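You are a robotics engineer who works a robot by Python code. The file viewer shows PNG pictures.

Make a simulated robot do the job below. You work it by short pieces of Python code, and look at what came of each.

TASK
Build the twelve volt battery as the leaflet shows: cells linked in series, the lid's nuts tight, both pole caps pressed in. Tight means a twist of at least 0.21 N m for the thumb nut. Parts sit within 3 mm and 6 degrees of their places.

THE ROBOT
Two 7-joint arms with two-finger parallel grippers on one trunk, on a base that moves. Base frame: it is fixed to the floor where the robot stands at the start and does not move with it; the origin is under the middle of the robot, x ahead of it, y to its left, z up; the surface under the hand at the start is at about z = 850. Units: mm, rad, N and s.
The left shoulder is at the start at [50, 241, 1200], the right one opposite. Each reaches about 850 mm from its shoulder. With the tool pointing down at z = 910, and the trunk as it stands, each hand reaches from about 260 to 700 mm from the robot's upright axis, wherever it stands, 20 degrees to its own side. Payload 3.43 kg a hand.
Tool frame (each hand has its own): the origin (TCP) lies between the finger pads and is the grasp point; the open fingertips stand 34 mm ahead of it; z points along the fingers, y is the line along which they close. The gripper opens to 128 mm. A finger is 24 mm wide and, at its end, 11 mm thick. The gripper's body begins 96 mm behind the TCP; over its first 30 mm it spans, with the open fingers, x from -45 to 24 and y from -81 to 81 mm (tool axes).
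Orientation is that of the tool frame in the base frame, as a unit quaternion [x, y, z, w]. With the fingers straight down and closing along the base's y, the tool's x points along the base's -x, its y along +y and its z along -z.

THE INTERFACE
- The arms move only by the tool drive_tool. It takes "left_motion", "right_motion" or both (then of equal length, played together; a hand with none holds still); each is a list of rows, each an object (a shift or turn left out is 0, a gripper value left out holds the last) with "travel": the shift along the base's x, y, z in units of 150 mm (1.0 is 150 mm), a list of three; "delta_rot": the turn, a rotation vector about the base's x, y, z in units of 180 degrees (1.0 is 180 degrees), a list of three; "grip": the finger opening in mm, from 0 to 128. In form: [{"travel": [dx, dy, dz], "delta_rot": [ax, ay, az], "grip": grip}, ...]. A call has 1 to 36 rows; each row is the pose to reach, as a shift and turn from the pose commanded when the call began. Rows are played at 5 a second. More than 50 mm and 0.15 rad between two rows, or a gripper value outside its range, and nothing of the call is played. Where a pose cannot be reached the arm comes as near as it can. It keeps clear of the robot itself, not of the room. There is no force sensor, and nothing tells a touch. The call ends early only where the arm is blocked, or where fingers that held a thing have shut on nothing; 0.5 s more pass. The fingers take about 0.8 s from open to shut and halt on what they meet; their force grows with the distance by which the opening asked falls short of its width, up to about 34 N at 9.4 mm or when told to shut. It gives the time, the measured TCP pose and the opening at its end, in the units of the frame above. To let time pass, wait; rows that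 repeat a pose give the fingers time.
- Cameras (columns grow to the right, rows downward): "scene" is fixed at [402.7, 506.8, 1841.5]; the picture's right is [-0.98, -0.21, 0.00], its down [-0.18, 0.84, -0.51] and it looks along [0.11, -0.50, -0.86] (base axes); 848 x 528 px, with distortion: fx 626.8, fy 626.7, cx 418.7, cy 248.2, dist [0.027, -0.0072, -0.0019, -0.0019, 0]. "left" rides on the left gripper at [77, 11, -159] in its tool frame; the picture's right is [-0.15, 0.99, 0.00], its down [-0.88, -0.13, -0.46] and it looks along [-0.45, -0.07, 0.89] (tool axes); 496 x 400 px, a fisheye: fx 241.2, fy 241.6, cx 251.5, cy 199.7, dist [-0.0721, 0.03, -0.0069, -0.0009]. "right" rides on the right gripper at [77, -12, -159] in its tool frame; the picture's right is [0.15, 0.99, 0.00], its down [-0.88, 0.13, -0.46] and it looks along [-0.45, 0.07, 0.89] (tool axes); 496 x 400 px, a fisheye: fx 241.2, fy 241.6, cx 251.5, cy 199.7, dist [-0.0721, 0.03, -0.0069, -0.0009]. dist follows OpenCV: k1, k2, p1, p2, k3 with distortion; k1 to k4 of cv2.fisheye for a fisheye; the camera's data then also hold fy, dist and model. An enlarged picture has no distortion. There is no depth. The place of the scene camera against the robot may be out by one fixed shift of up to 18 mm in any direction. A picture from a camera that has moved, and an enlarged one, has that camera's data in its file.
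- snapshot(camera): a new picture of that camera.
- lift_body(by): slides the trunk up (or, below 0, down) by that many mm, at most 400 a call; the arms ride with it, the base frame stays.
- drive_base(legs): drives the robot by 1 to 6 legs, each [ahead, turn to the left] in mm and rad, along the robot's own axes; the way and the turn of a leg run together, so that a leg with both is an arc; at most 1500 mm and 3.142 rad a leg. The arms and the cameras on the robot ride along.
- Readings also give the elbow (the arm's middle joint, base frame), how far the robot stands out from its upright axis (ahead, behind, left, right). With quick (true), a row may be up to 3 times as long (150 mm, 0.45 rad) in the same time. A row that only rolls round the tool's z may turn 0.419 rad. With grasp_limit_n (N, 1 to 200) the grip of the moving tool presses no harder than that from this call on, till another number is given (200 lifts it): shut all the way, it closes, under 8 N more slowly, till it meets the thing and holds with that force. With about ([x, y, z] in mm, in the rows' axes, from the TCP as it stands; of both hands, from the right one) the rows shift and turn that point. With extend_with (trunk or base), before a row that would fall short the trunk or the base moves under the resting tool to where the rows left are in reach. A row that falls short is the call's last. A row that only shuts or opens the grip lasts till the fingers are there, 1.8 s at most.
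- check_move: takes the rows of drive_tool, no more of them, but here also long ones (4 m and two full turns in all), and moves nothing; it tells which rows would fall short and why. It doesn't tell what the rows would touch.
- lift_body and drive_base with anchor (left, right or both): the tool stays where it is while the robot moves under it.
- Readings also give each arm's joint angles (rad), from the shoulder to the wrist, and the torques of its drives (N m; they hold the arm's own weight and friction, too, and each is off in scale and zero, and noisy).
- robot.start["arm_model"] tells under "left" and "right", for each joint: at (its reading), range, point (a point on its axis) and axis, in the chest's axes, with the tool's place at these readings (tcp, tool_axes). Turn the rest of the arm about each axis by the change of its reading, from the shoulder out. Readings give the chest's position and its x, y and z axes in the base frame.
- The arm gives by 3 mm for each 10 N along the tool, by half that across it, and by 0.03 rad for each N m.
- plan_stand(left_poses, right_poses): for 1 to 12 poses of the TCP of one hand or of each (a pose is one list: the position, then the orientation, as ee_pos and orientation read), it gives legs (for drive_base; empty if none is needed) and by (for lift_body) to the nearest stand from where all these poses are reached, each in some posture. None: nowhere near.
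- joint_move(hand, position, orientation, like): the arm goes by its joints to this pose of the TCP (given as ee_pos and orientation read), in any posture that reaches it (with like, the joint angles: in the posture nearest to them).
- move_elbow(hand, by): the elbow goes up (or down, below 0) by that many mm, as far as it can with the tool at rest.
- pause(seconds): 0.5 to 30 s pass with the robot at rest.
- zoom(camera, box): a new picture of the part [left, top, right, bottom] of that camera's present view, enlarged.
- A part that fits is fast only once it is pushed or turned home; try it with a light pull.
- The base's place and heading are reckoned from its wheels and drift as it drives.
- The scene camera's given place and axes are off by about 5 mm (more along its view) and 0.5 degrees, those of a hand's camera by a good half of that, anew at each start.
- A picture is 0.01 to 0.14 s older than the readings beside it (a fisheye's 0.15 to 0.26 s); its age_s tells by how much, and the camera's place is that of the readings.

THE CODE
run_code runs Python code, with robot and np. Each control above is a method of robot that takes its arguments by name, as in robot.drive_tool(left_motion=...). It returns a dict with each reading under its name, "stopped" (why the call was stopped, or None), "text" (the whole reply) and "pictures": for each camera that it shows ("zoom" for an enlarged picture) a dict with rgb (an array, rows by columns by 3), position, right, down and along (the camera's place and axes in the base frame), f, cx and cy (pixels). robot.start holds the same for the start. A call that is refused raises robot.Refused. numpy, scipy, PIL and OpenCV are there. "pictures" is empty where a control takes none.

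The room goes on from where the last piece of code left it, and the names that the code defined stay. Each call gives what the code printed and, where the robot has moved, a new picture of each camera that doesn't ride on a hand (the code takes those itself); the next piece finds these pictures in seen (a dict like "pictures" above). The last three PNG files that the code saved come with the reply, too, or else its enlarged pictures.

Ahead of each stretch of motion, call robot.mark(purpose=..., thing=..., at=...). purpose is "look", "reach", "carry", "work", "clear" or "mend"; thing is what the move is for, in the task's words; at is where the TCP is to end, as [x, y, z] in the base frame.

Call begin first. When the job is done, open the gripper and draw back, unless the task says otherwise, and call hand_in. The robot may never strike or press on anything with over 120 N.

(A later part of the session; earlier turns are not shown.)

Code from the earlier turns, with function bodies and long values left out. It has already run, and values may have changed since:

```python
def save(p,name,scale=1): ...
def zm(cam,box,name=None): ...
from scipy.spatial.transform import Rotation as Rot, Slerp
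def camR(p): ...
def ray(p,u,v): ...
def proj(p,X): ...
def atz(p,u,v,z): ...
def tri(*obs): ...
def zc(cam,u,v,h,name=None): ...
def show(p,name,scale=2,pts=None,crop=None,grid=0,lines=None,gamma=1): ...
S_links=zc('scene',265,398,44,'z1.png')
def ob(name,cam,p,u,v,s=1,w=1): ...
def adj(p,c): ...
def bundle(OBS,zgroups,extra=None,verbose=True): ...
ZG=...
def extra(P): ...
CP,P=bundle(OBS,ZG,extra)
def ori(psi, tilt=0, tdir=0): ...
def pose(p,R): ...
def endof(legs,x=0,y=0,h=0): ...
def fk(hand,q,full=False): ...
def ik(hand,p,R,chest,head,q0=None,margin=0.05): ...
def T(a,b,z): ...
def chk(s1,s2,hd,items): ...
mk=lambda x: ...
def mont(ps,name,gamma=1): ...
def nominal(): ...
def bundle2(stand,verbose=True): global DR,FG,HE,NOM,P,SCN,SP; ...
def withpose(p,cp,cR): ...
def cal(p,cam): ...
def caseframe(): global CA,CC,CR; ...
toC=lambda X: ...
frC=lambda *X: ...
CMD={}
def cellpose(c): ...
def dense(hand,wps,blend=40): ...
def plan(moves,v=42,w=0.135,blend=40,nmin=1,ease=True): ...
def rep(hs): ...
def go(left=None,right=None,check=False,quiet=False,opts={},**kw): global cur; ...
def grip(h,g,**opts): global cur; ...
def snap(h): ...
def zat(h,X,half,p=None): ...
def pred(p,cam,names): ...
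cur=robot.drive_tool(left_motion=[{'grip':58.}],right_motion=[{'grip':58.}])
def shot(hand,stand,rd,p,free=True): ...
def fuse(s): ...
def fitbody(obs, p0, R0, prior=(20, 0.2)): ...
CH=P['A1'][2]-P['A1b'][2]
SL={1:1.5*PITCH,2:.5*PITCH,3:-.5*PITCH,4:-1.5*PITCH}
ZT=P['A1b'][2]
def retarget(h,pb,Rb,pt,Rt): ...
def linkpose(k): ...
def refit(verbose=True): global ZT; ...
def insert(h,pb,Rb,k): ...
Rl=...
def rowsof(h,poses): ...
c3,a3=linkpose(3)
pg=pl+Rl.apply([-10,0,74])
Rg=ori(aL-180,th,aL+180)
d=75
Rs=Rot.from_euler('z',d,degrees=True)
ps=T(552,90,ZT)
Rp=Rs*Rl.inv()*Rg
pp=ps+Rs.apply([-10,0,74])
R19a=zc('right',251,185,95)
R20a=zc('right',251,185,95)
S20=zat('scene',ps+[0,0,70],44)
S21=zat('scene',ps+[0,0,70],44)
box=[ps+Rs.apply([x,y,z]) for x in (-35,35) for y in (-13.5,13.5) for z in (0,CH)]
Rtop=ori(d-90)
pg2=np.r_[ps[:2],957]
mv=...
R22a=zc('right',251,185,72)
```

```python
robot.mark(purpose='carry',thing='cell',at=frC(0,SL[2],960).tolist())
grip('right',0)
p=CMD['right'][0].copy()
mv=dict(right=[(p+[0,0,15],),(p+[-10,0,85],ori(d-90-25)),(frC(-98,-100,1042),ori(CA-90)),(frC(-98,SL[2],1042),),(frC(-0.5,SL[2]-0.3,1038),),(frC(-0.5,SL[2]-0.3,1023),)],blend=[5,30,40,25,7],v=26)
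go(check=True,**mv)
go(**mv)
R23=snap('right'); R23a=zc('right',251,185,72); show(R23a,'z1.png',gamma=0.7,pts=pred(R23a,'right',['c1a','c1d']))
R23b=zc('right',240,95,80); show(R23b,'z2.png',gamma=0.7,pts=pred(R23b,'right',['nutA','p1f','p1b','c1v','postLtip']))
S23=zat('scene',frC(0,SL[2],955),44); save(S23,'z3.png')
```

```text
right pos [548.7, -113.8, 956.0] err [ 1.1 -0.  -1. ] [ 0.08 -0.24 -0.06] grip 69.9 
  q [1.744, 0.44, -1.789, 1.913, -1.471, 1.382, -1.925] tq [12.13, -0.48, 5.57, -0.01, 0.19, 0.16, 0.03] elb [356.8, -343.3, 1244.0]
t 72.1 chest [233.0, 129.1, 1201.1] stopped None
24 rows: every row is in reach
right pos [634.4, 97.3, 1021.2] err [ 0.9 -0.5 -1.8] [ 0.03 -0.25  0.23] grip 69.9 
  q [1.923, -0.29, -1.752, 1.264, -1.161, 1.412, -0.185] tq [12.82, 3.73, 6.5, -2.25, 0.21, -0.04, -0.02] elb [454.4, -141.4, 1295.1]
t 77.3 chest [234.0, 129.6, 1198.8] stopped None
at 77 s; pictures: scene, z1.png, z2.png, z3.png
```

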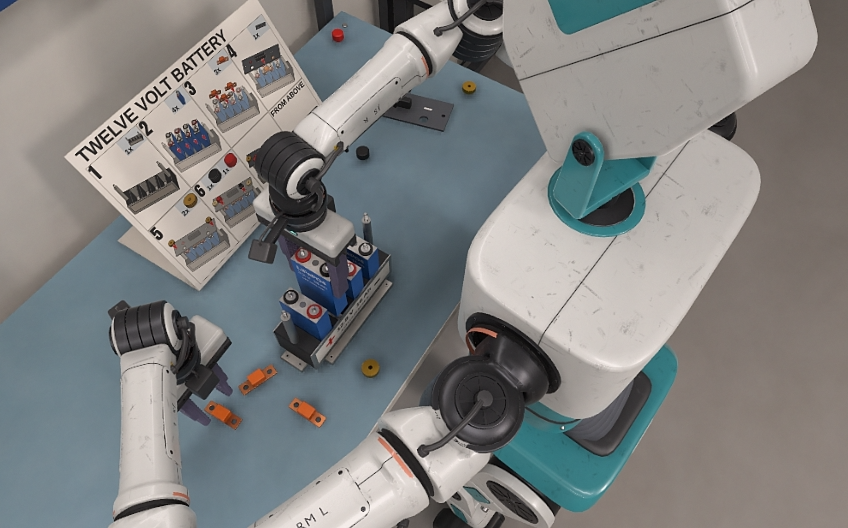

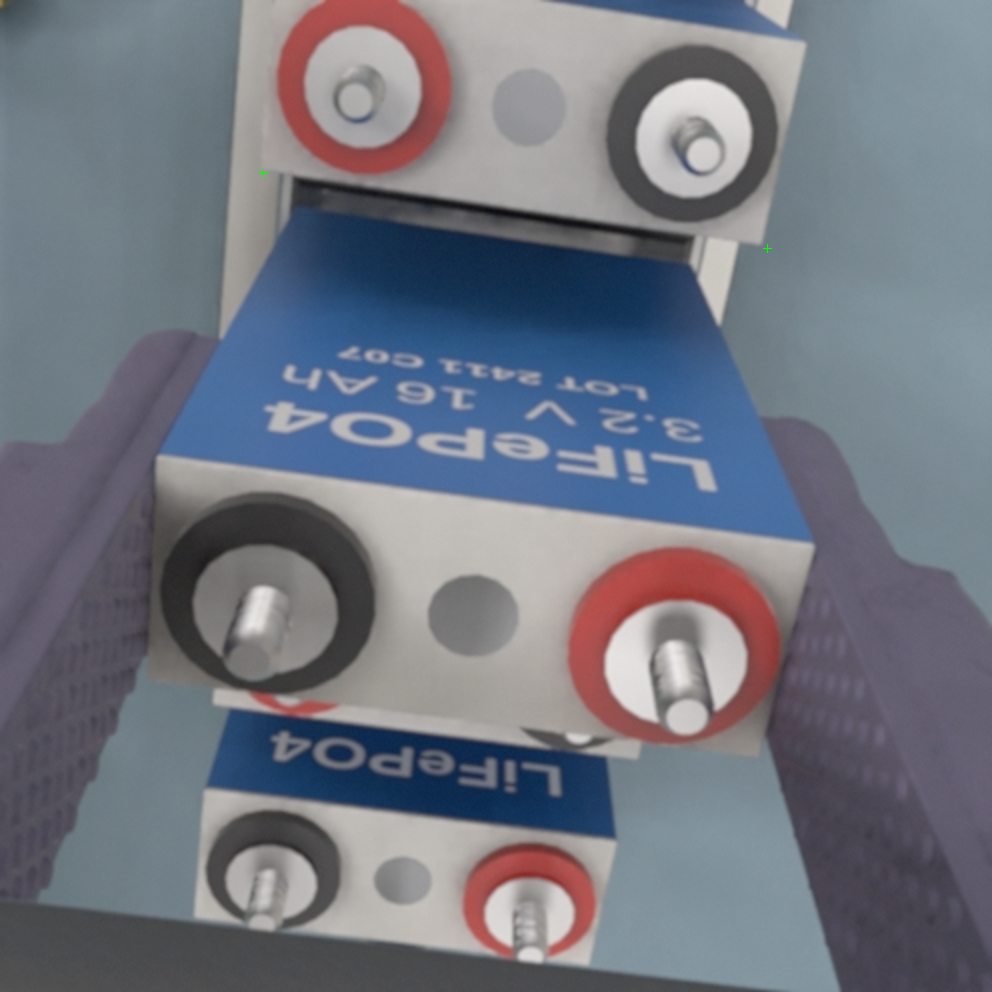

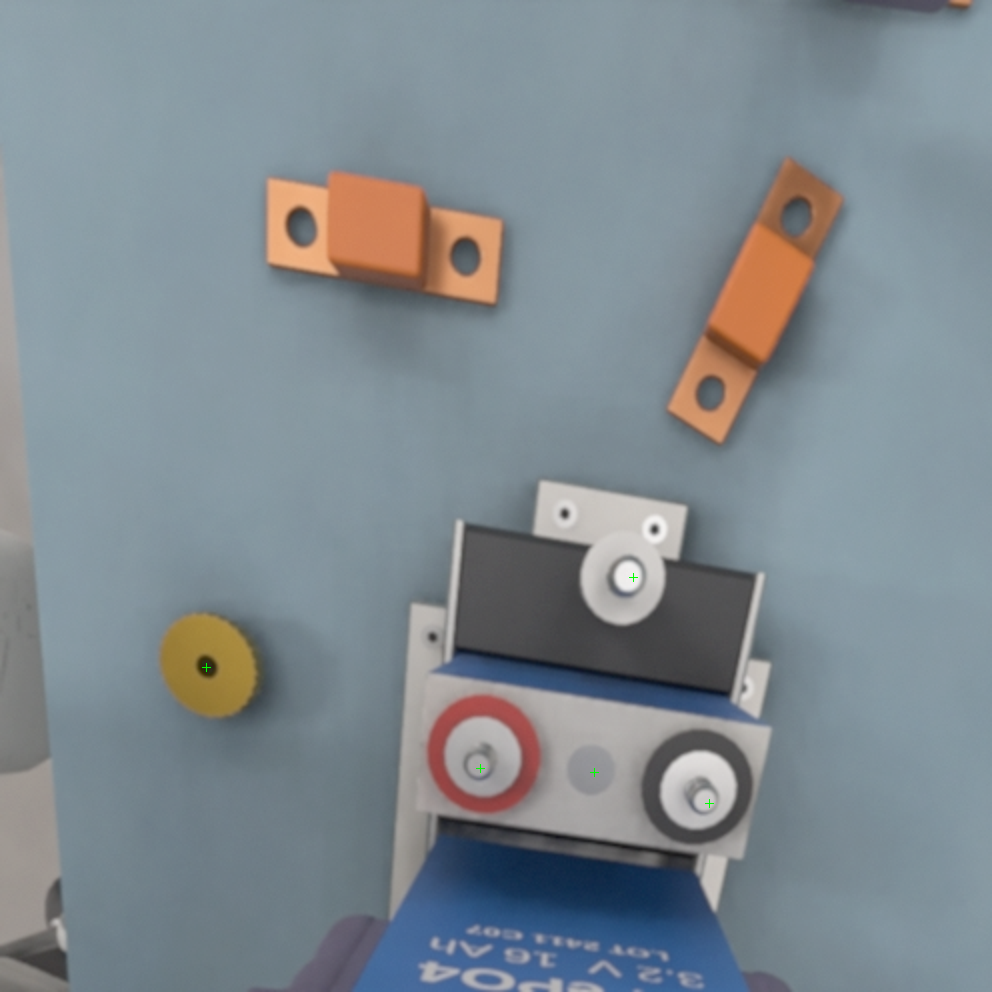

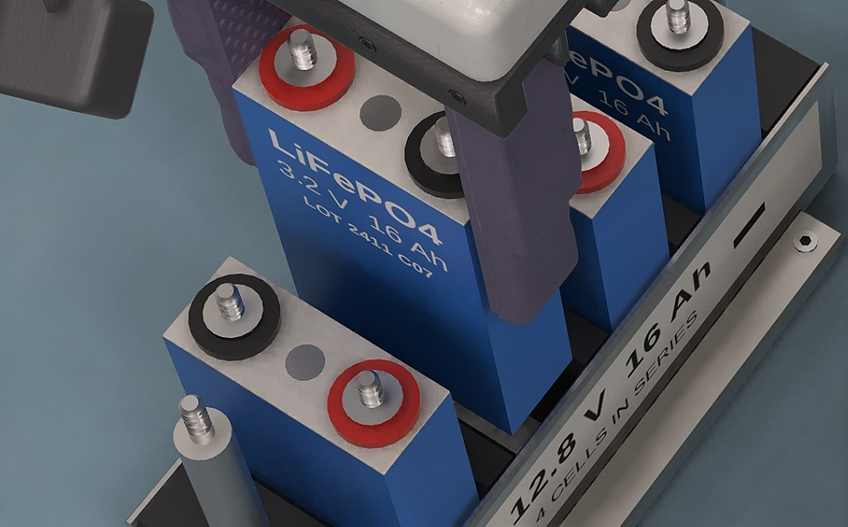

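```python
for n,u,v in [('c1v',529,107),('p1f',355,99),('p1b',703,153),('c1c',806,43),('c1d',763,244),('c1a',262,168)]: ob(n,'right',R23a,u,v,2,0.6)
for n,u,v in [('nutA',206,666),('FLtop',457,519),('BLtop',766,574),('l2a',710,393),('l2b',797,216),('l1a',301,226),('l1b',465,256),('postLtip',628,576),('postLsh',622.5,578),('s2',565,513),('s1',654.5,528),('s3',432,637)]: ob(n,'right',R23b,u,v,2,0.6)
refit()
a=cal(R23a,'right'); s=cal(S23,'scene')
pb,Rb=fitbody([(a,157,455,2,[-35,13.5,CH]),(a,814,544,2,[35,13.5,CH]),(a,148,679,2,[-35,-13.5,CH]),(a,760,756,2,[35,-13.5,CH]),(a,298,207,2,[-35,13.5,0]),(a,690,265,2,[35,13.5,0]),(a,472.5,615.5,2,[0,0,CH]),
   (s,511,436,1,[-35,13.5,0]),(s,572,358,1,[-35,-13.5,0]),(s,380.5,113,1,[0,0,CH]),(s,233,86,1,[35,13.5,CH]),(s,466,224,1,[-35,13.5,CH])],frC(0,SL[2],915),CR)
print(toC(pb),(CR.inv()*Rb).as_rotvec(degrees=True),'top',toC(pb+Rb.apply([0,0,CH])),'cmd',toC(CMD['right'][0]))
if insert('right',pb,Rb,2):
    robot.mark(purpose='clear',thing='cell',at=(CMD['right'][0]+[0,0,105]).tolist())
    grip('right',84)
    S24=zat('scene',frC(0,SL[2],945),44); save(S24,'z2.png')
L24=snap('left'); L24a=zat('left',c3,50,L24); show(L24a,'z3.png',pts=pred(L24a,'left',['l3a','l3b']))
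```

```text
cost 160.4 [('FLbot', 'left', 0, 1.9), ('Dred', 'scene', 16, 1.9), ('Dblk', 'left', 2, 1.8), ('C4', 'right', 3, 1.7), ('B1', 'left', 0, 1.6), ('FRtop', 'right', 1, 1.6)] [0.6 0.9 0.6 0.6 1.2 0.6 1.1 0.6]
he [[ 2.269  1.827 -5.599  0.013 -0.056 -0.1  ]
 [-1.393  3.53  -0.764  0.319 -0.126 -0.039]] 
sd [[0.269 0.241 0.798 0.045 0.048 0.047]
 [0.247 0.209 0.792 0.04  0.039 0.043]] 
scene [  0.939   3.724 -18.127   0.195   0.464  -0.088] fg [0.124 0.989 0.435] dr [-2.746  5.31  -0.03   0.    -0.     0.   ]
[[ 0.277  0.312 -0.731 -0.007  0.013  0.042]
 [-0.058 -0.917  1.054 -0.009  0.053  0.021]
 [-0.002 -0.167  1.151  0.013 -0.072 -0.014]
 [ 0.431 -0.452  0.952  0.024  0.01   0.002]]
case [625.802  78.087   0.   ] -22.560334832428282 table 850.3973403240315
fit mm [0.17 0.06 0.29 0.3  0.49 0.58 0.44 0.61 0.31 0.52 0.48 0.28]
[  0.761  21.778 916.422] [ 0.467 -0.221  0.277] top [   0.308   20.816 1034.319] cmd [  -0.445   21.159 1023.   ]
right pos [634.8, 96.7, 1006.7] err [ 1.4 -1.8 -1.3] [ 0.25 -0.03 -0.  ] grip 69.9 
  q [1.812, -0.286, -1.686, 1.258, -1.288, 1.475, -0.15] tq [12.84, 2.33, 6.79, -1.4, 0.23, 0.03, -0.08] elb [463.7, -147.8, 1269.8]
t 79.1 chest [233.6, 129.3, 1200.7] stopped None
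shift (-0.005092620784381552, 0.033576117268701466) dz -1.2811244690471995
right pos [635.6, 97.6, 958.8] err [ 2.2 -0.9 -1.2] [ 0.31 -0.13 -0.  ] grip 69.9 
  q [1.735, -0.295, -1.758, 1.271, -1.346, 1.4, -0.136] tq [13.2, 1.61, 6.66, -0.94, 0.18, -0.07, -0.12] elb [467.3, -144.7, 1244.6]
t 80.4 chest [233.5, 129.2, 1200.7] stopped None
right pos [635.8, 97.9, 958.8] err [ 2.4 -0.6 -1.2] [-0.35 -0.16  0.09] grip 83.6 
  q [1.737, -0.302, -1.761, 1.265, -1.347, 1.403, -0.136] tq [12.01, 1.88, 5.41, -0.51, 0.21, -0.01, -0.04] elb [466.1, -145.3, 1244.0]
t 81.2 chest [233.3, 129.3, 1200.7] stopped None
at 81 s; pictures: scene, z2.png, z3.png
```

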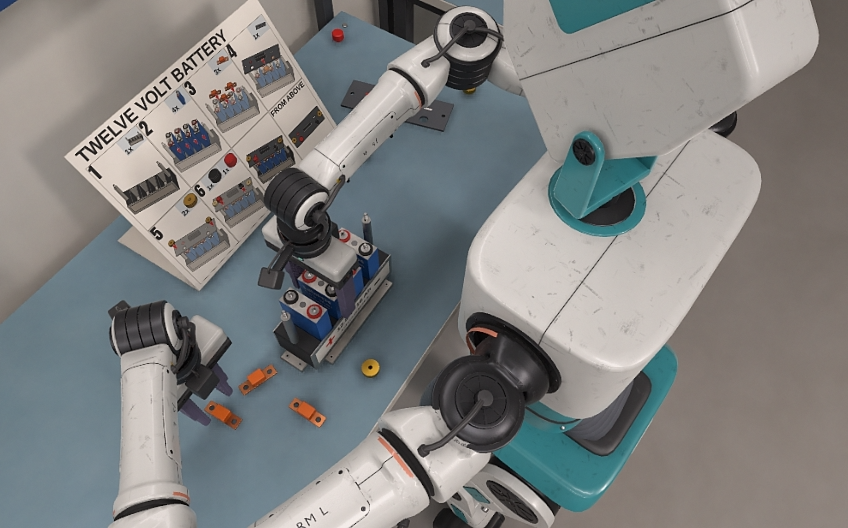

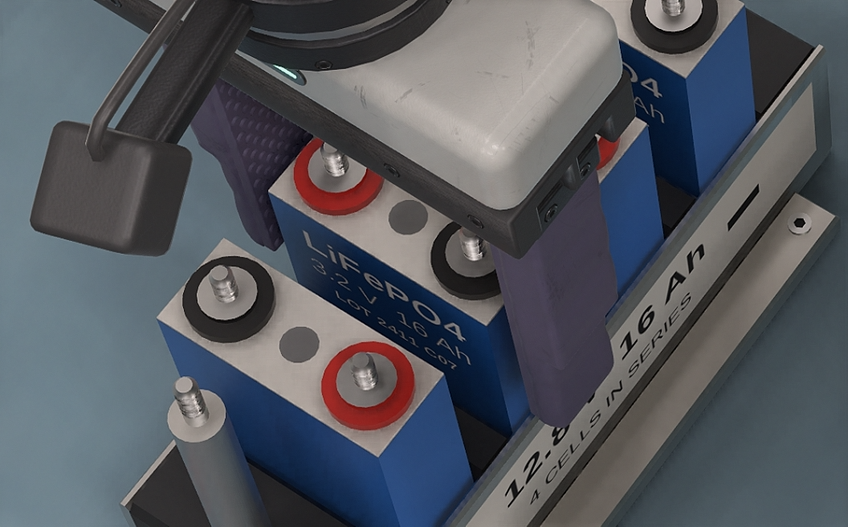

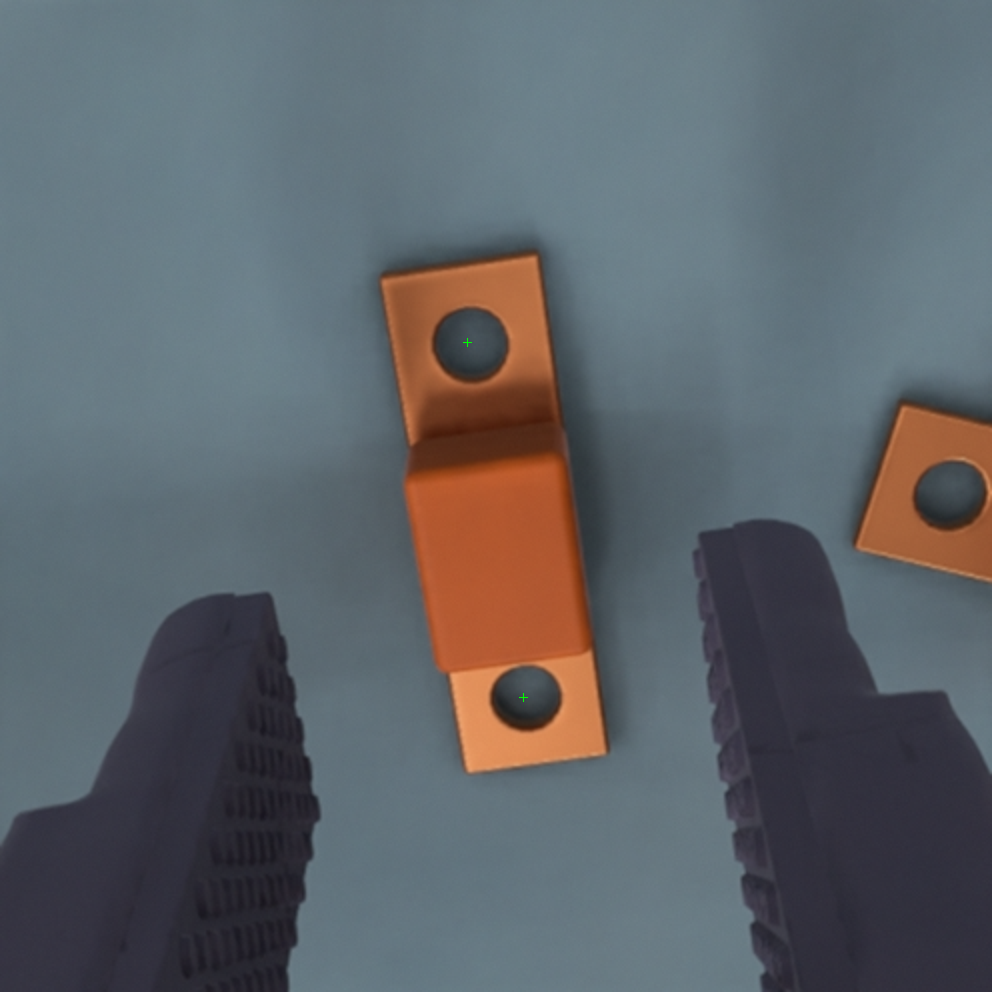

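```python
for n,u,v in [('l3b',471,344),('l3a',526,698),('l2b',950.5,494.5)]: ob(n,'left',L24a,u,v,2)
cl=(P['lid_hm']+P['lid_hp'])/2; dl=P['lid_hp']-P['lid_hm']; al=np.degrees(np.arctan2(dl[1],dl[0])); print(cl,al,np.linalg.norm(dl))
c3,a3=linkpose(3); ZL_=ZT+37.5
p=CMD['right'][0].copy()
mv=dict(right=[(p+[0,0,70],None,84),(p+[0,0,122],None,84),([cl[0]-10,cl[1]+60,1060],ori(al-180+6),50),([cl[0],cl[1],950],ori(al-180),40)],left=[([c3[0],c3[1],ZL_],ori(a3),40)],blend={'right':[0,22,60],'left':0})
go(check=True,**mv)
robot.mark(purpose='reach',thing='link',at=[float(c3[0]),float(c3[1]),float(ZL_)])
go(**mv)
grip('left',0)
L25=snap('left'); L25a=zc('left',251,180,50); show(L25a,'z1.png')
S25=zat('scene',frC(0,0,982),56); show(S25,'z2.png',1.5)
R25=snap('right'); show(R25,'z3.png')
```

```text
[ 616.632 -397.175  853.332] -7.469527311944355 200.2509174115142
18 rows: every row is in reach
left pos [754.4, 288.3, 887.3] err [ 0.1 -1.2 -0.6] [-0.25 -0.07 -0.02] grip 39.2 
  q [1.679, 1.353, -1.944, 1.965, -1.653, 1.312, 0.773] tq [7.43, -1.35, 6.13, 1.02, 0.01, -0.02, -0.12] elb [607.9, 538.7, 1202.5]
right pos [617.1, -396.1, 947.8] err [ 0.5  1.1 -2.2] [ 0.11 -0.12  0.02] grip 40.8 
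  q [1.7, 0.602, -1.874, 1.115, -1.372, 1.412, 0.119] tq [15.51, -0.21, 4.95, -0.41, 0.1, -0.13, -0.02] elb [320.5, -374.2, 1225.3]
t 85.2 chest [232.8, 130.3, 1200.5] stopped None
left pos [754.4, 288.4, 887.1] err [ 0.1 -1.1 -0.8] [-0.25 -0.07 -0.02] grip 16.5 
  q [1.679, 1.353, -1.944, 1.965, -1.653, 1.312, 0.773] tq [7.47, -0.72, 6.64, 0.74, 0.08, -0.02, -0.08] elb [606.8, 539.7, 1202.6]
t 86.0 chest [232.9, 130.3, 1200.5] stopped None
at 86 s; pictures: scene, z1.png, z2.png, z3.png
```

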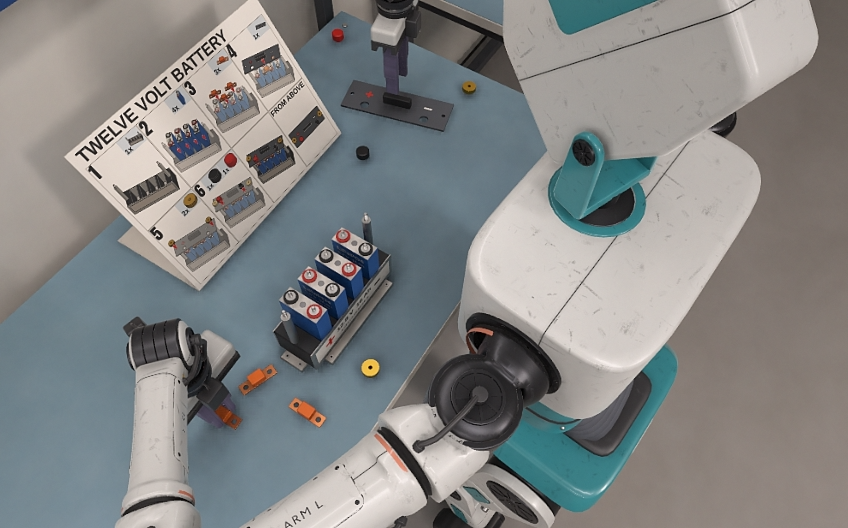

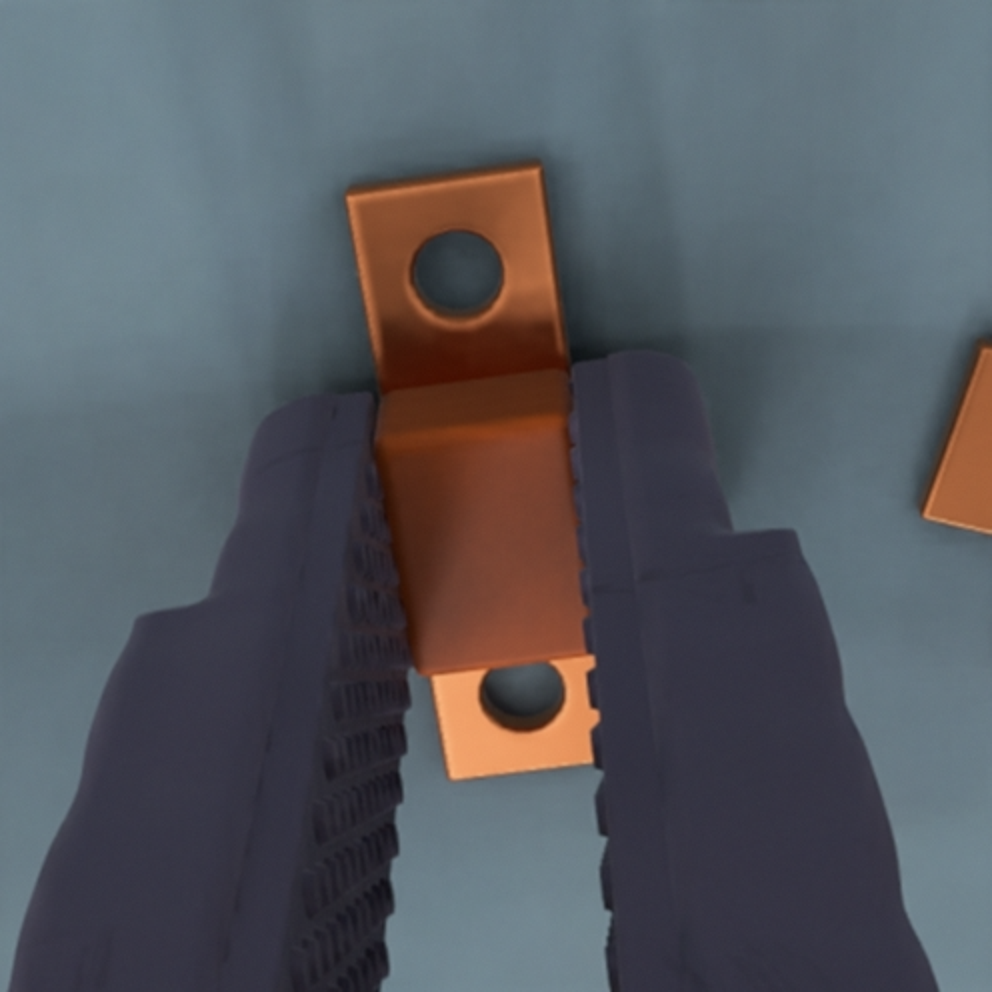

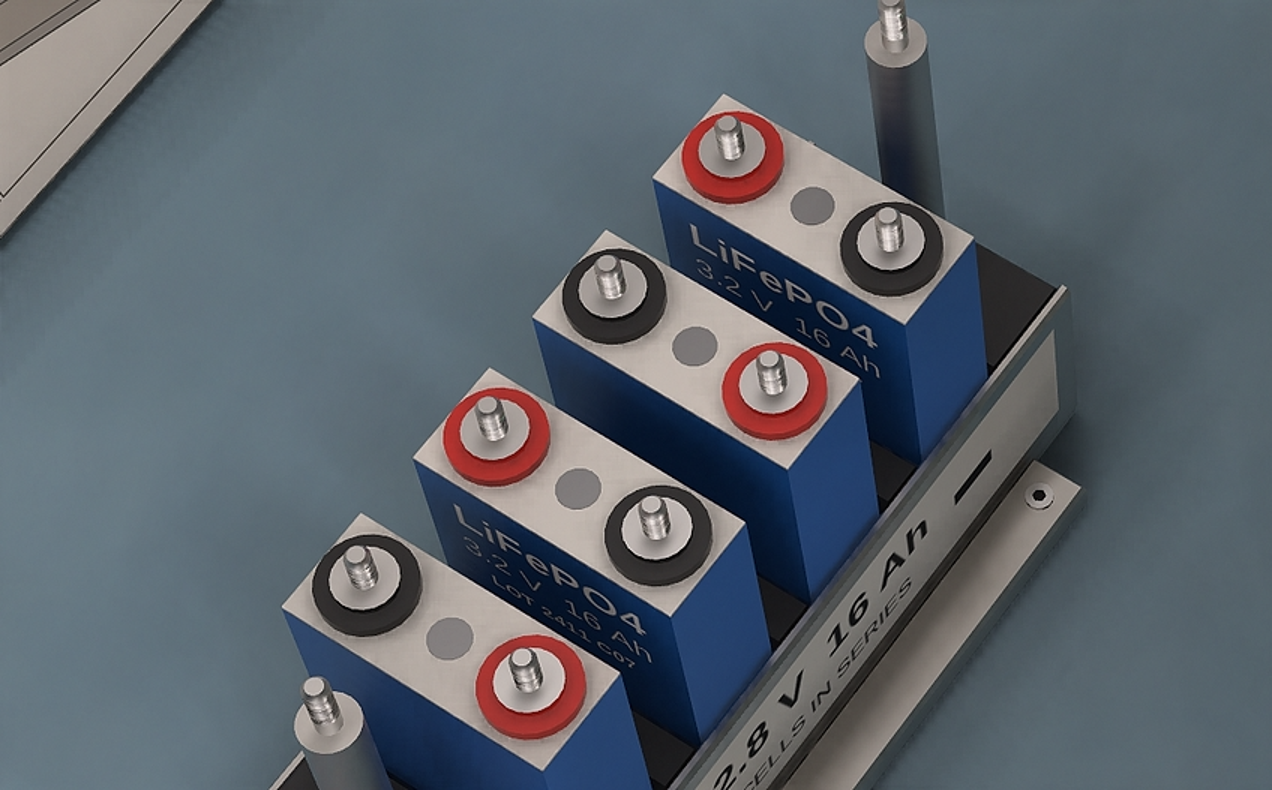

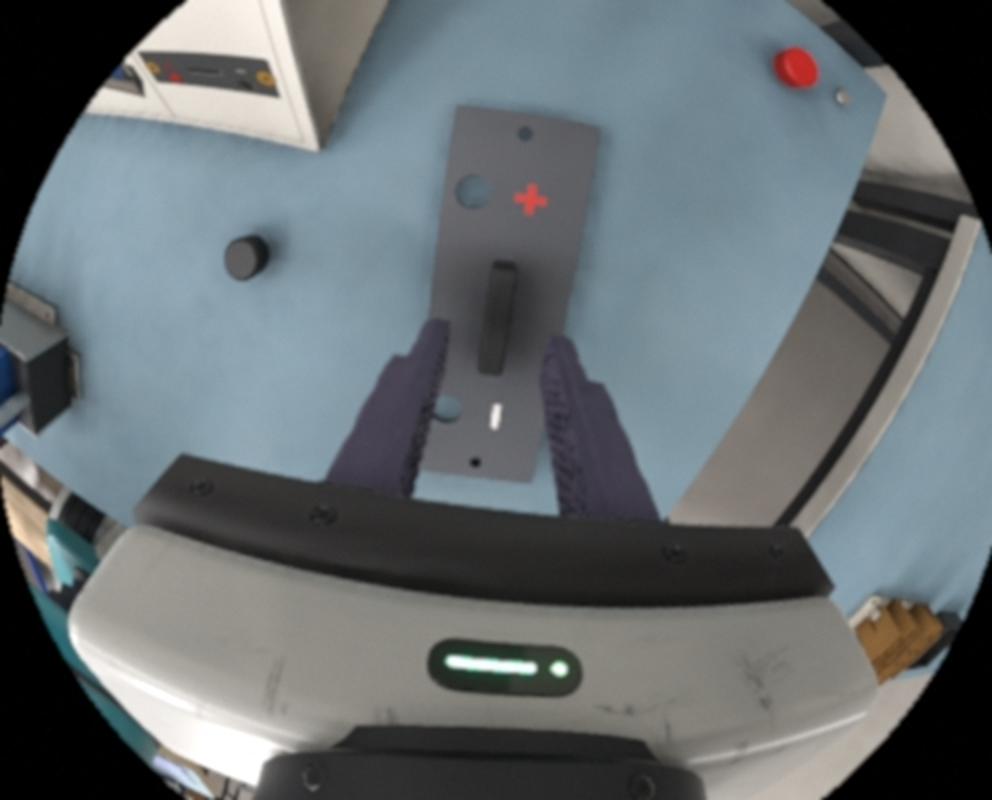

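```python
s=cal(S25,'scene'); zp=(P['p1f'][2]+P['p1b'][2])/2
for n,u,v in [('p1f',524,657),('p1b',357,554),('p2f',652,505),('p2b',488,405),('p3f',769,360),('p3b',607,263),('p4f',888,216),('p4b',728,124)]:
    X=atz(s,(u+.5)/1.5-.5,(v+.5)/1.5-.5,zp); print(n,toC(X).round(1)); ob(n,'scene',S25,u,v,1.5); P.setdefault(n,X)
for n,u,v in [('c1v',449.5,638),('c2v',578,488),('c3v',695,346),('c4v',812.5,205.5)]:
    X=atz(s,(u+.5)/1.5-.5,(v+.5)/1.5-.5,P['c1v'][2]); print(n,toC(X).round(1)); ob(n,'scene',S25,u,v,1.5); P.setdefault(n,X)
def carry_link(n1,n2):
    m=(P[n1]+P[n2])/2; d=P[n1]-P[n2]; a=np.degrees(np.arctan2(d[1],d[0])); p=CMD['left'][0].copy()
    sl=Slerp([0,1],Rot.concatenate([CMD['left'][1],ori(a)]))
    mv=dict(left=[(p+[0,0,20],),([p[0],p[1],1078],sl(0.45)),([m[0],m[1],1072],ori(a)),([m[0],m[1],1031],)],blend=[5,30,18],v=36)
    go(check=True,**mv)
    robot.mark(purpose='carry',thing='link',at=[float(m[0]),float(m[1]),1015])
    go(**mv)
carry_link('p3b','p4b')
L26=snap('left'); L26a=zc('left',251,180,50); show(L26a,'z1.png',pts=pred(L26a,'left',['p3b','p4b','p3f','p4f','c4v']))
L26b=zc('left',265,140,95); show(L26b,'z2.png',pts=pred(L26b,'left',['postRtip','postRsh','p4f','FRtop','BRtop']))
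S26=zat('scene',(P['p3b']+P['p4b'])/2,44); save(S26,'z3.png')
```

```text
p1f [-21.4  64.7 987.7]
p1b [ 22.9  64.9 987.7]
p2f [-22.2  21.5 987.7]
p2b [ 22.   21.4 987.7]
p3f [-22.1 -20.7 987.7]
p3b [ 22.2 -21.  987.7]
p4f [-22.5 -64.6 987.7]
p4b [ 21.5 -64.6 987.7]
c1v [  1.   65.  972.1]
c2v [  0.1  21.4 972.1]
c3v [  0.1 -20.9 972.1]
c4v [ -0.3 -64.7 972.1]
17 rows: every row is in reach
left pos [629.8, 30.4, 1031.5] err [0.3 0.2 0.5] [ 0.06 -0.1   0.03] grip 16.5 
  q [1.855, 0.559, -1.681, 1.934, -1.33, 1.527, -0.129] tq [11.4, 0.4, 6.52, -0.8, 0.02, -0.06, -0.13] elb [693.6, 323.6, 1275.8]
t 89.9 chest [234.4, 129.1, 1201.3] stopped None
at 90 s; pictures: scene, z1.png, z2.png, z3.png
```

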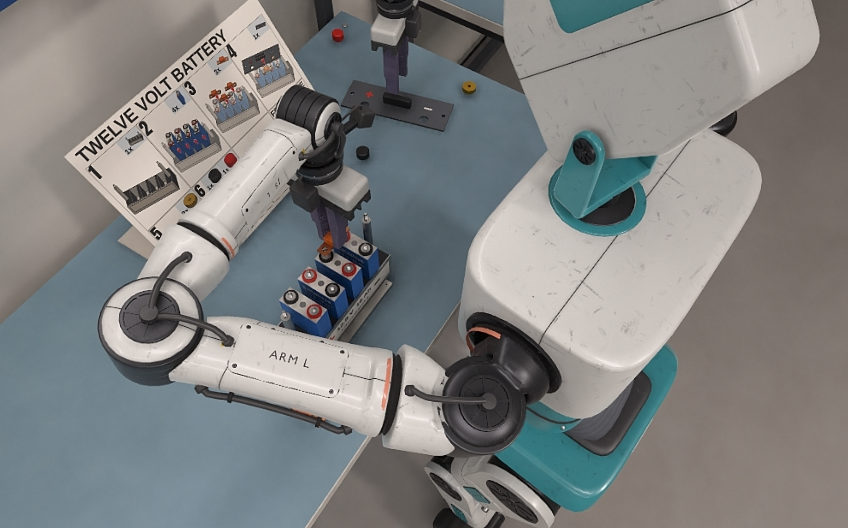

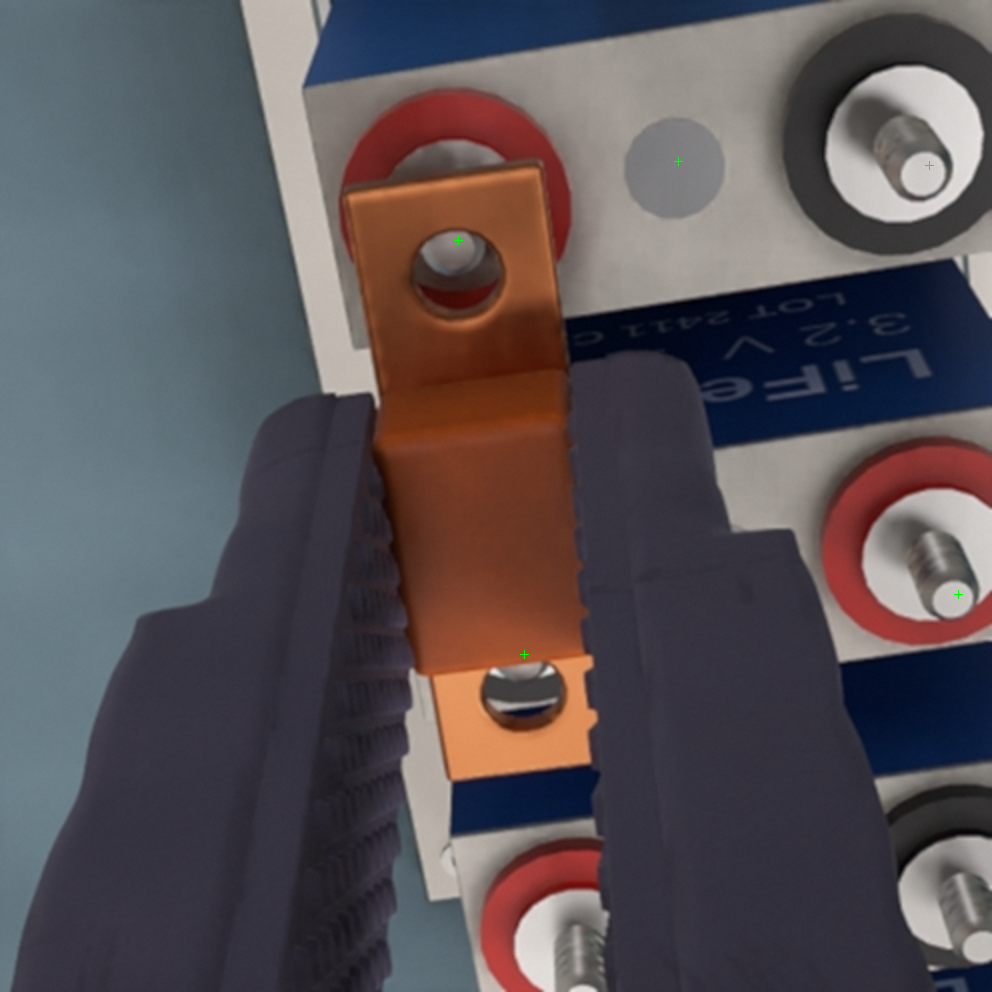

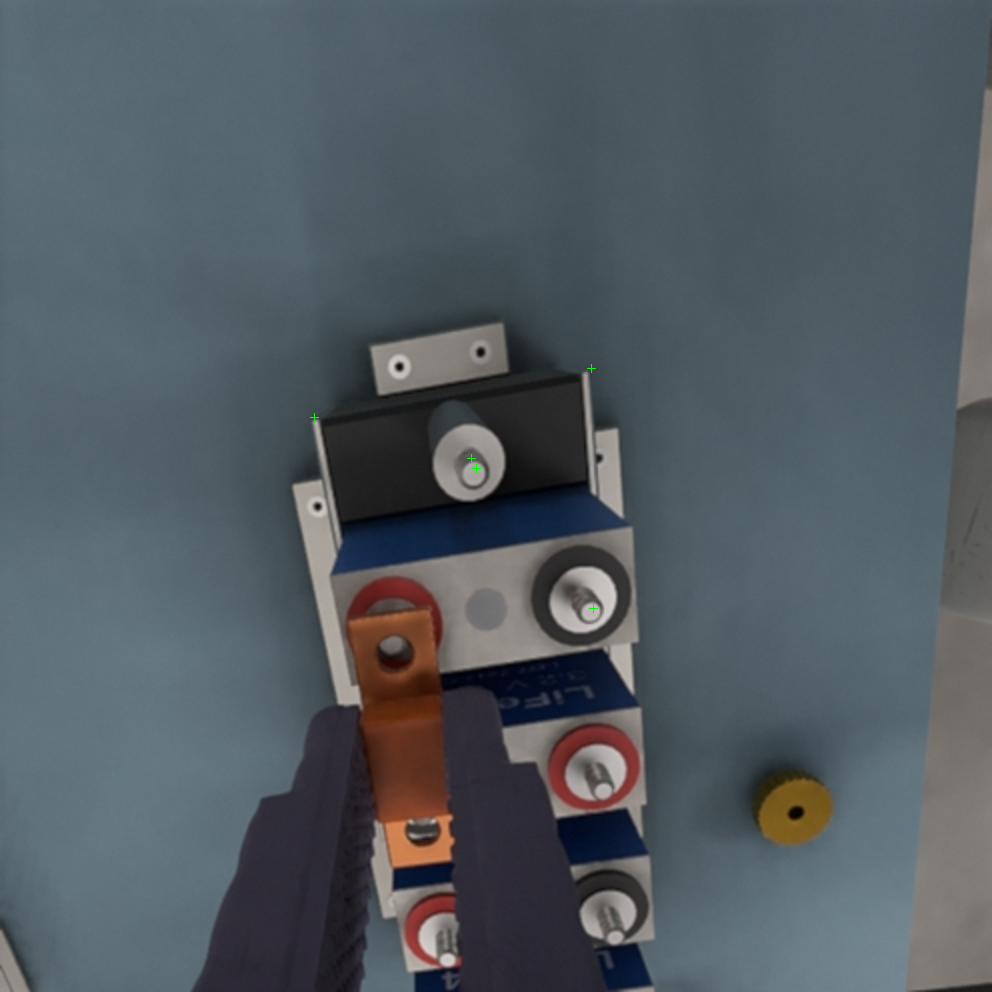

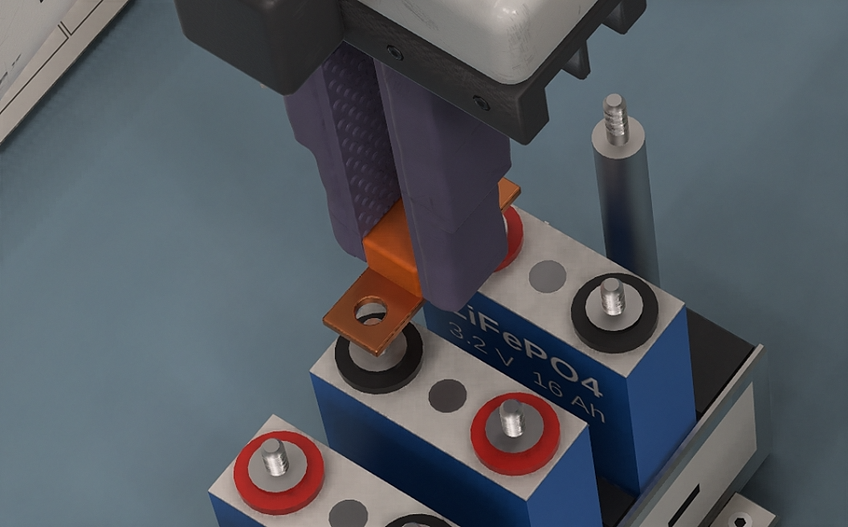

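```python
for n,u,v in [('c4v',674.5,168),('p4f',924,174),('p3f',954,601),('p2f',978,946)]: ob(n,'left',L26a,u,v,2)
for n,u,v in [('postRtip',474,473),('postRsh',468.5,463),('nutA',796,813),('s6',317,506),('p2b',447,959)]: ob(n,'left',L26b,u,v,2,0.5)
ZG.append(['p%d%s'%(k,s) for k in (1,2,3,4) for s in 'fb']); ZG.append(['c%dv'%k for k in (1,2,3,4)])
refit()
s0=cal(S_links,'scene'); cs=np.array([atz(s0,u,v,P['l1a'][2]) for u,v in [(603,260),(789,381),(749,440),(562,316)]]); print(np.linalg.norm(cs-np.roll(cs,1,0),axis=1),P['l1a'][2]-ZT)
a=cal(L26a,'left'); s=cal(S26,'scene')
pb,Rb=fitbody([(a,458.5,275,2,[0,-21.5,0]),(a,523,693.5,2,[0,21.5,0]),(a,343,193,2,[9,-30.5,0]),(a,541,167,2,[-9,-30.5,0]),(a,452,779,2,[9,30.5,0]),
  (s,370.5,311,1,[0,21.5,0]),(s,323,319,1,[9,30.5,0]),(s,377,351,1,[-9,30.5,0]),(s,521,187,1,[-9,-30.5,0])],frC(22,-43,996),CR)
print(toC(pb),(CR.inv()*Rb).as_rotvec(degrees=True),toC(pb+Rb.apply([0,21.5,0])),toC(pb+Rb.apply([0,-21.5,0])),toC(P['p3b']),toC(P['p4b']))
print('washer',toC(tri((a,904/2,143/2),(s,613.5,309))[0]))
```

```text
cost 165.5 [('FLbot', 'left', 0, 1.9), ('Dred', 'scene', 18, 1.9), ('Dblk', 'left', 2, 1.8), ('C4', 'right', 3, 1.7), ('B1', 'left', 0, 1.6), ('FRtop', 'right', 1, 1.6)] [0.6 0.9 0.5 0.6 1.1 0.6 1.1 0.7]
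he [[ 2.382  1.813 -5.646  0.019 -0.055 -0.104]
 [-1.392  3.565 -0.814  0.319 -0.13  -0.037]] 
sd [[0.248 0.231 0.783 0.043 0.045 0.046]
 [0.241 0.205 0.779 0.04  0.039 0.041]] 
scene [  0.939   3.807 -18.361   0.206   0.467  -0.09 ] fg [0.128 1.009 0.438] dr [-2.632  5.311 -0.03   0.    -0.     0.   ]
[[ 0.014 -0.208  1.17   0.014 -0.073 -0.014]
 [ 0.446 -0.502  0.982  0.026  0.009  0.003]
 [ 0.094  0.218  0.036  0.004 -0.001 -0.005]
 [-0.714 -0.199  0.033  0.01   0.017  0.018]]
case [625.848  78.073   0.   ] -22.563838764085645 table 850.5163402869222
[17.594 60.56  17.797 60.768] 1.0952407732502252
fit mm [0.06 0.24 0.21 0.27 0.27 0.13 0.4  0.16 0.21]
[ 21.304 -42.426 995.012] [ 0.776  3.321 -0.733] [ 21.588 -20.93  995.295] [ 21.021 -63.923 994.729] [ 22.115 -20.923 987.805] [ 21.447 -64.577 987.805]
washer [-22.492 -64.258 975.916]
at 90 s; pictures: none, as the robot has not moved
```

```python
ZW=976.0
def setlink(pb,n1,n2,dpsi=0):
    m=(P[n1]+P[n2])/2; pt=CMD['left'][0]+np.r_[(m-pb)[:2],ZW+2.2-pb[2]]
    go(left=[(pt+[0,0,14],Rot.from_euler('z',dpsi,degrees=True)*CMD['left'][1]),(pt,)],v=5,blend=1.5)
    z=zc('left',251,180,50); show(z,'z1.png')
setlink(pb,'p3b','p4b')
S27=zat('scene',(P['p3b']+P['p4b'])/2,44); save(S27,'z3.png')
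```

```text
left pos [629.1, 29.1, 1015.5] err [-0.8 -0.6  1.3] [0.   0.   0.03] grip 16.5 
  q [1.827, 0.557, -1.698, 1.939, -1.365, 1.503, -0.122] tq [10.32, -0.71, 5.89, -0.89, 0.09, -0.08, -0.1] elb [695.7, 322.2, 1268.1]
t 91.4 chest [234.3, 129.2, 1201.3] stopped None
at 91 s; pictures: scene, z1.png, z3.png
```

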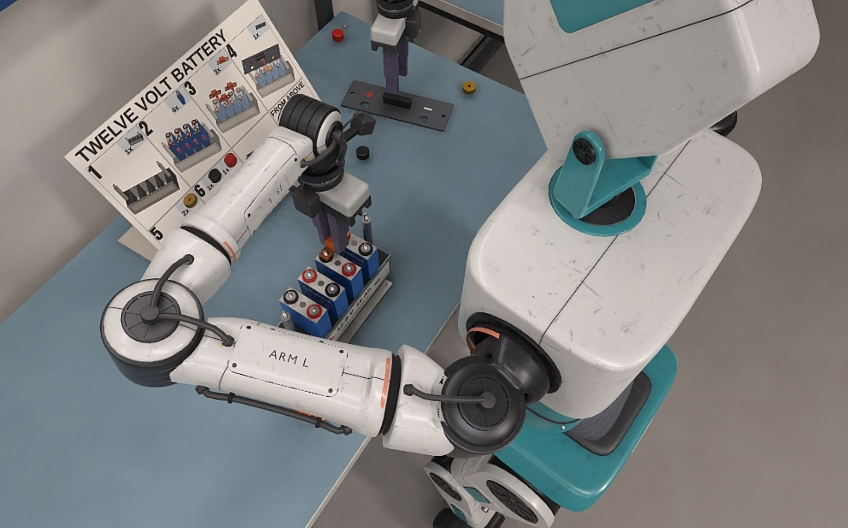

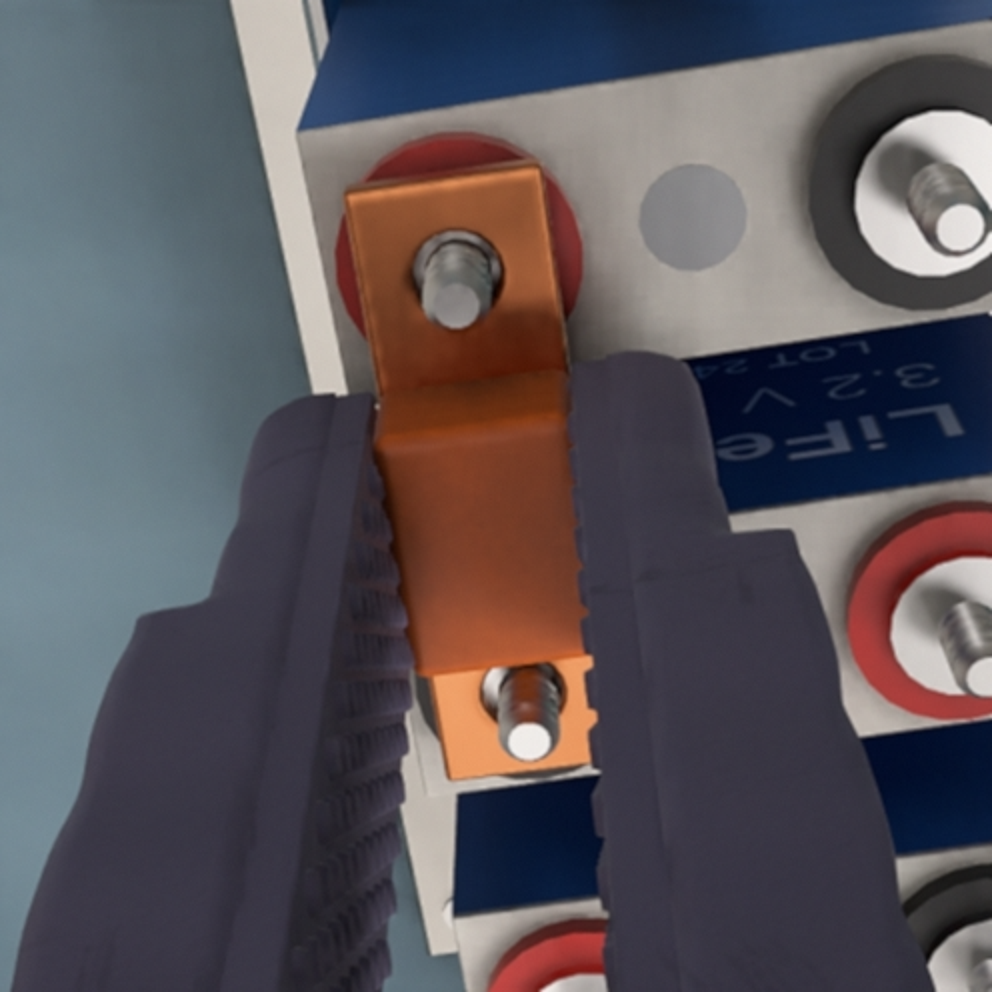

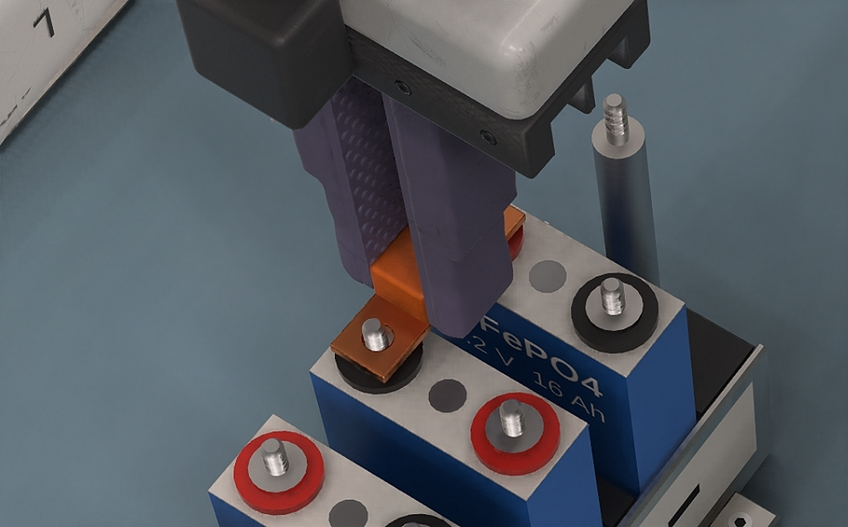

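```python
def fetch_link(k):
    p=CMD['left'][0].copy()
    robot.mark(purpose='clear',thing='link',at=(p+[0,0,60]).tolist())
    grip('left',32)
    c,a=linkpose(k); sl=Slerp([0,1],Rot.concatenate([CMD['left'][1],ori(a)]))
    mv=dict(left=[(p+[0,0,25],),([p[0],p[1],1075],),([c[0],c[1],1075],sl(0.65)),([c[0],c[1],935],ori(a)),([c[0],c[1],ZL_],)],blend=[0,18,25,0],v=38)
    go(check=True,**mv)
    robot.mark(purpose='reach',thing='link',at=[float(c[0]),float(c[1]),float(ZL_)])
    go(**mv)
    z=zc('left',251,180,50)
    grip('left',0)
    z2=zc('left',251,180,50); mont([z,z2],'z2.png')
    assert 15<cur['left_gripper_width']<19
fetch_link(2)
carry_link('p2f','p3f')
L28=snap('left'); L28a=zc('left',251,180,50); show(L28a,'z1.png',pts=pred(L28a,'left',['p3f','p2f','p2b','c3v','c2v']))
S28=zat('scene',frC(0,-10,985),44); save(S28,'z3.png')
```

```text
left pos [630.3, 28.7, 1013.0] err [ 0.4 -1.  -1.2] [0.   0.   0.03] grip 31.6 
  q [1.826, 0.557, -1.7, 1.941, -1.368, 1.501, -0.122] tq [12.38, 0.25, 6.17, -0.83, -0.03, 0.03, -0.14] elb [696.5, 323.3, 1268.3]
t 92.3 chest [234.4, 129.1, 1201.2] stopped None
14 rows: every row is in reach
left pos [720.6, 224.3, 886.9] err [ 1.5 -1.3 -1. ] [0.   0.   0.18] grip 31.6 
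  q [1.597, 1.201, -1.864, 2.056, -1.688, 1.332, -0.939] tq [8.8, 0.68, 6.6, 1.42, -0.01, -0.07, -0.05] elb [640.0, 505.5, 1197.3]
t 95.6 chest [233.2, 130.1, 1199.4] stopped None
left pos [720.5, 224.3, 886.9] err [ 1.4 -1.3 -1. ] [0.   0.   0.18] grip 16.8 
  q [1.597, 1.201, -1.864, 2.056, -1.688, 1.332, -0.937] tq [8.5, -0.29, 6.37, 1.3, 0.11, 0.01, -0.14] elb [640.0, 505.5, 1197.3]
t 96.3 chest [233.2, 130.2, 1199.3] stopped None
13 rows: every row is in reach
left pos [606.1, 86.2, 1031.6] err [ 0.5 -0.8  0.6] [-0.06  0.1   0.03] grip 16.8 
  q [1.888, 0.724, -1.681, 2.161, -1.314, 1.524, -0.058] tq [10.11, -0.01, 6.15, -1.01, 0.05, 0.02, -0.12] elb [686.7, 374.9, 1275.8]
t 99.3 chest [233.2, 128.5, 1199.3] stopped None
at 99 s; pictures: scene, z2.png, z1.png, z3.png
```

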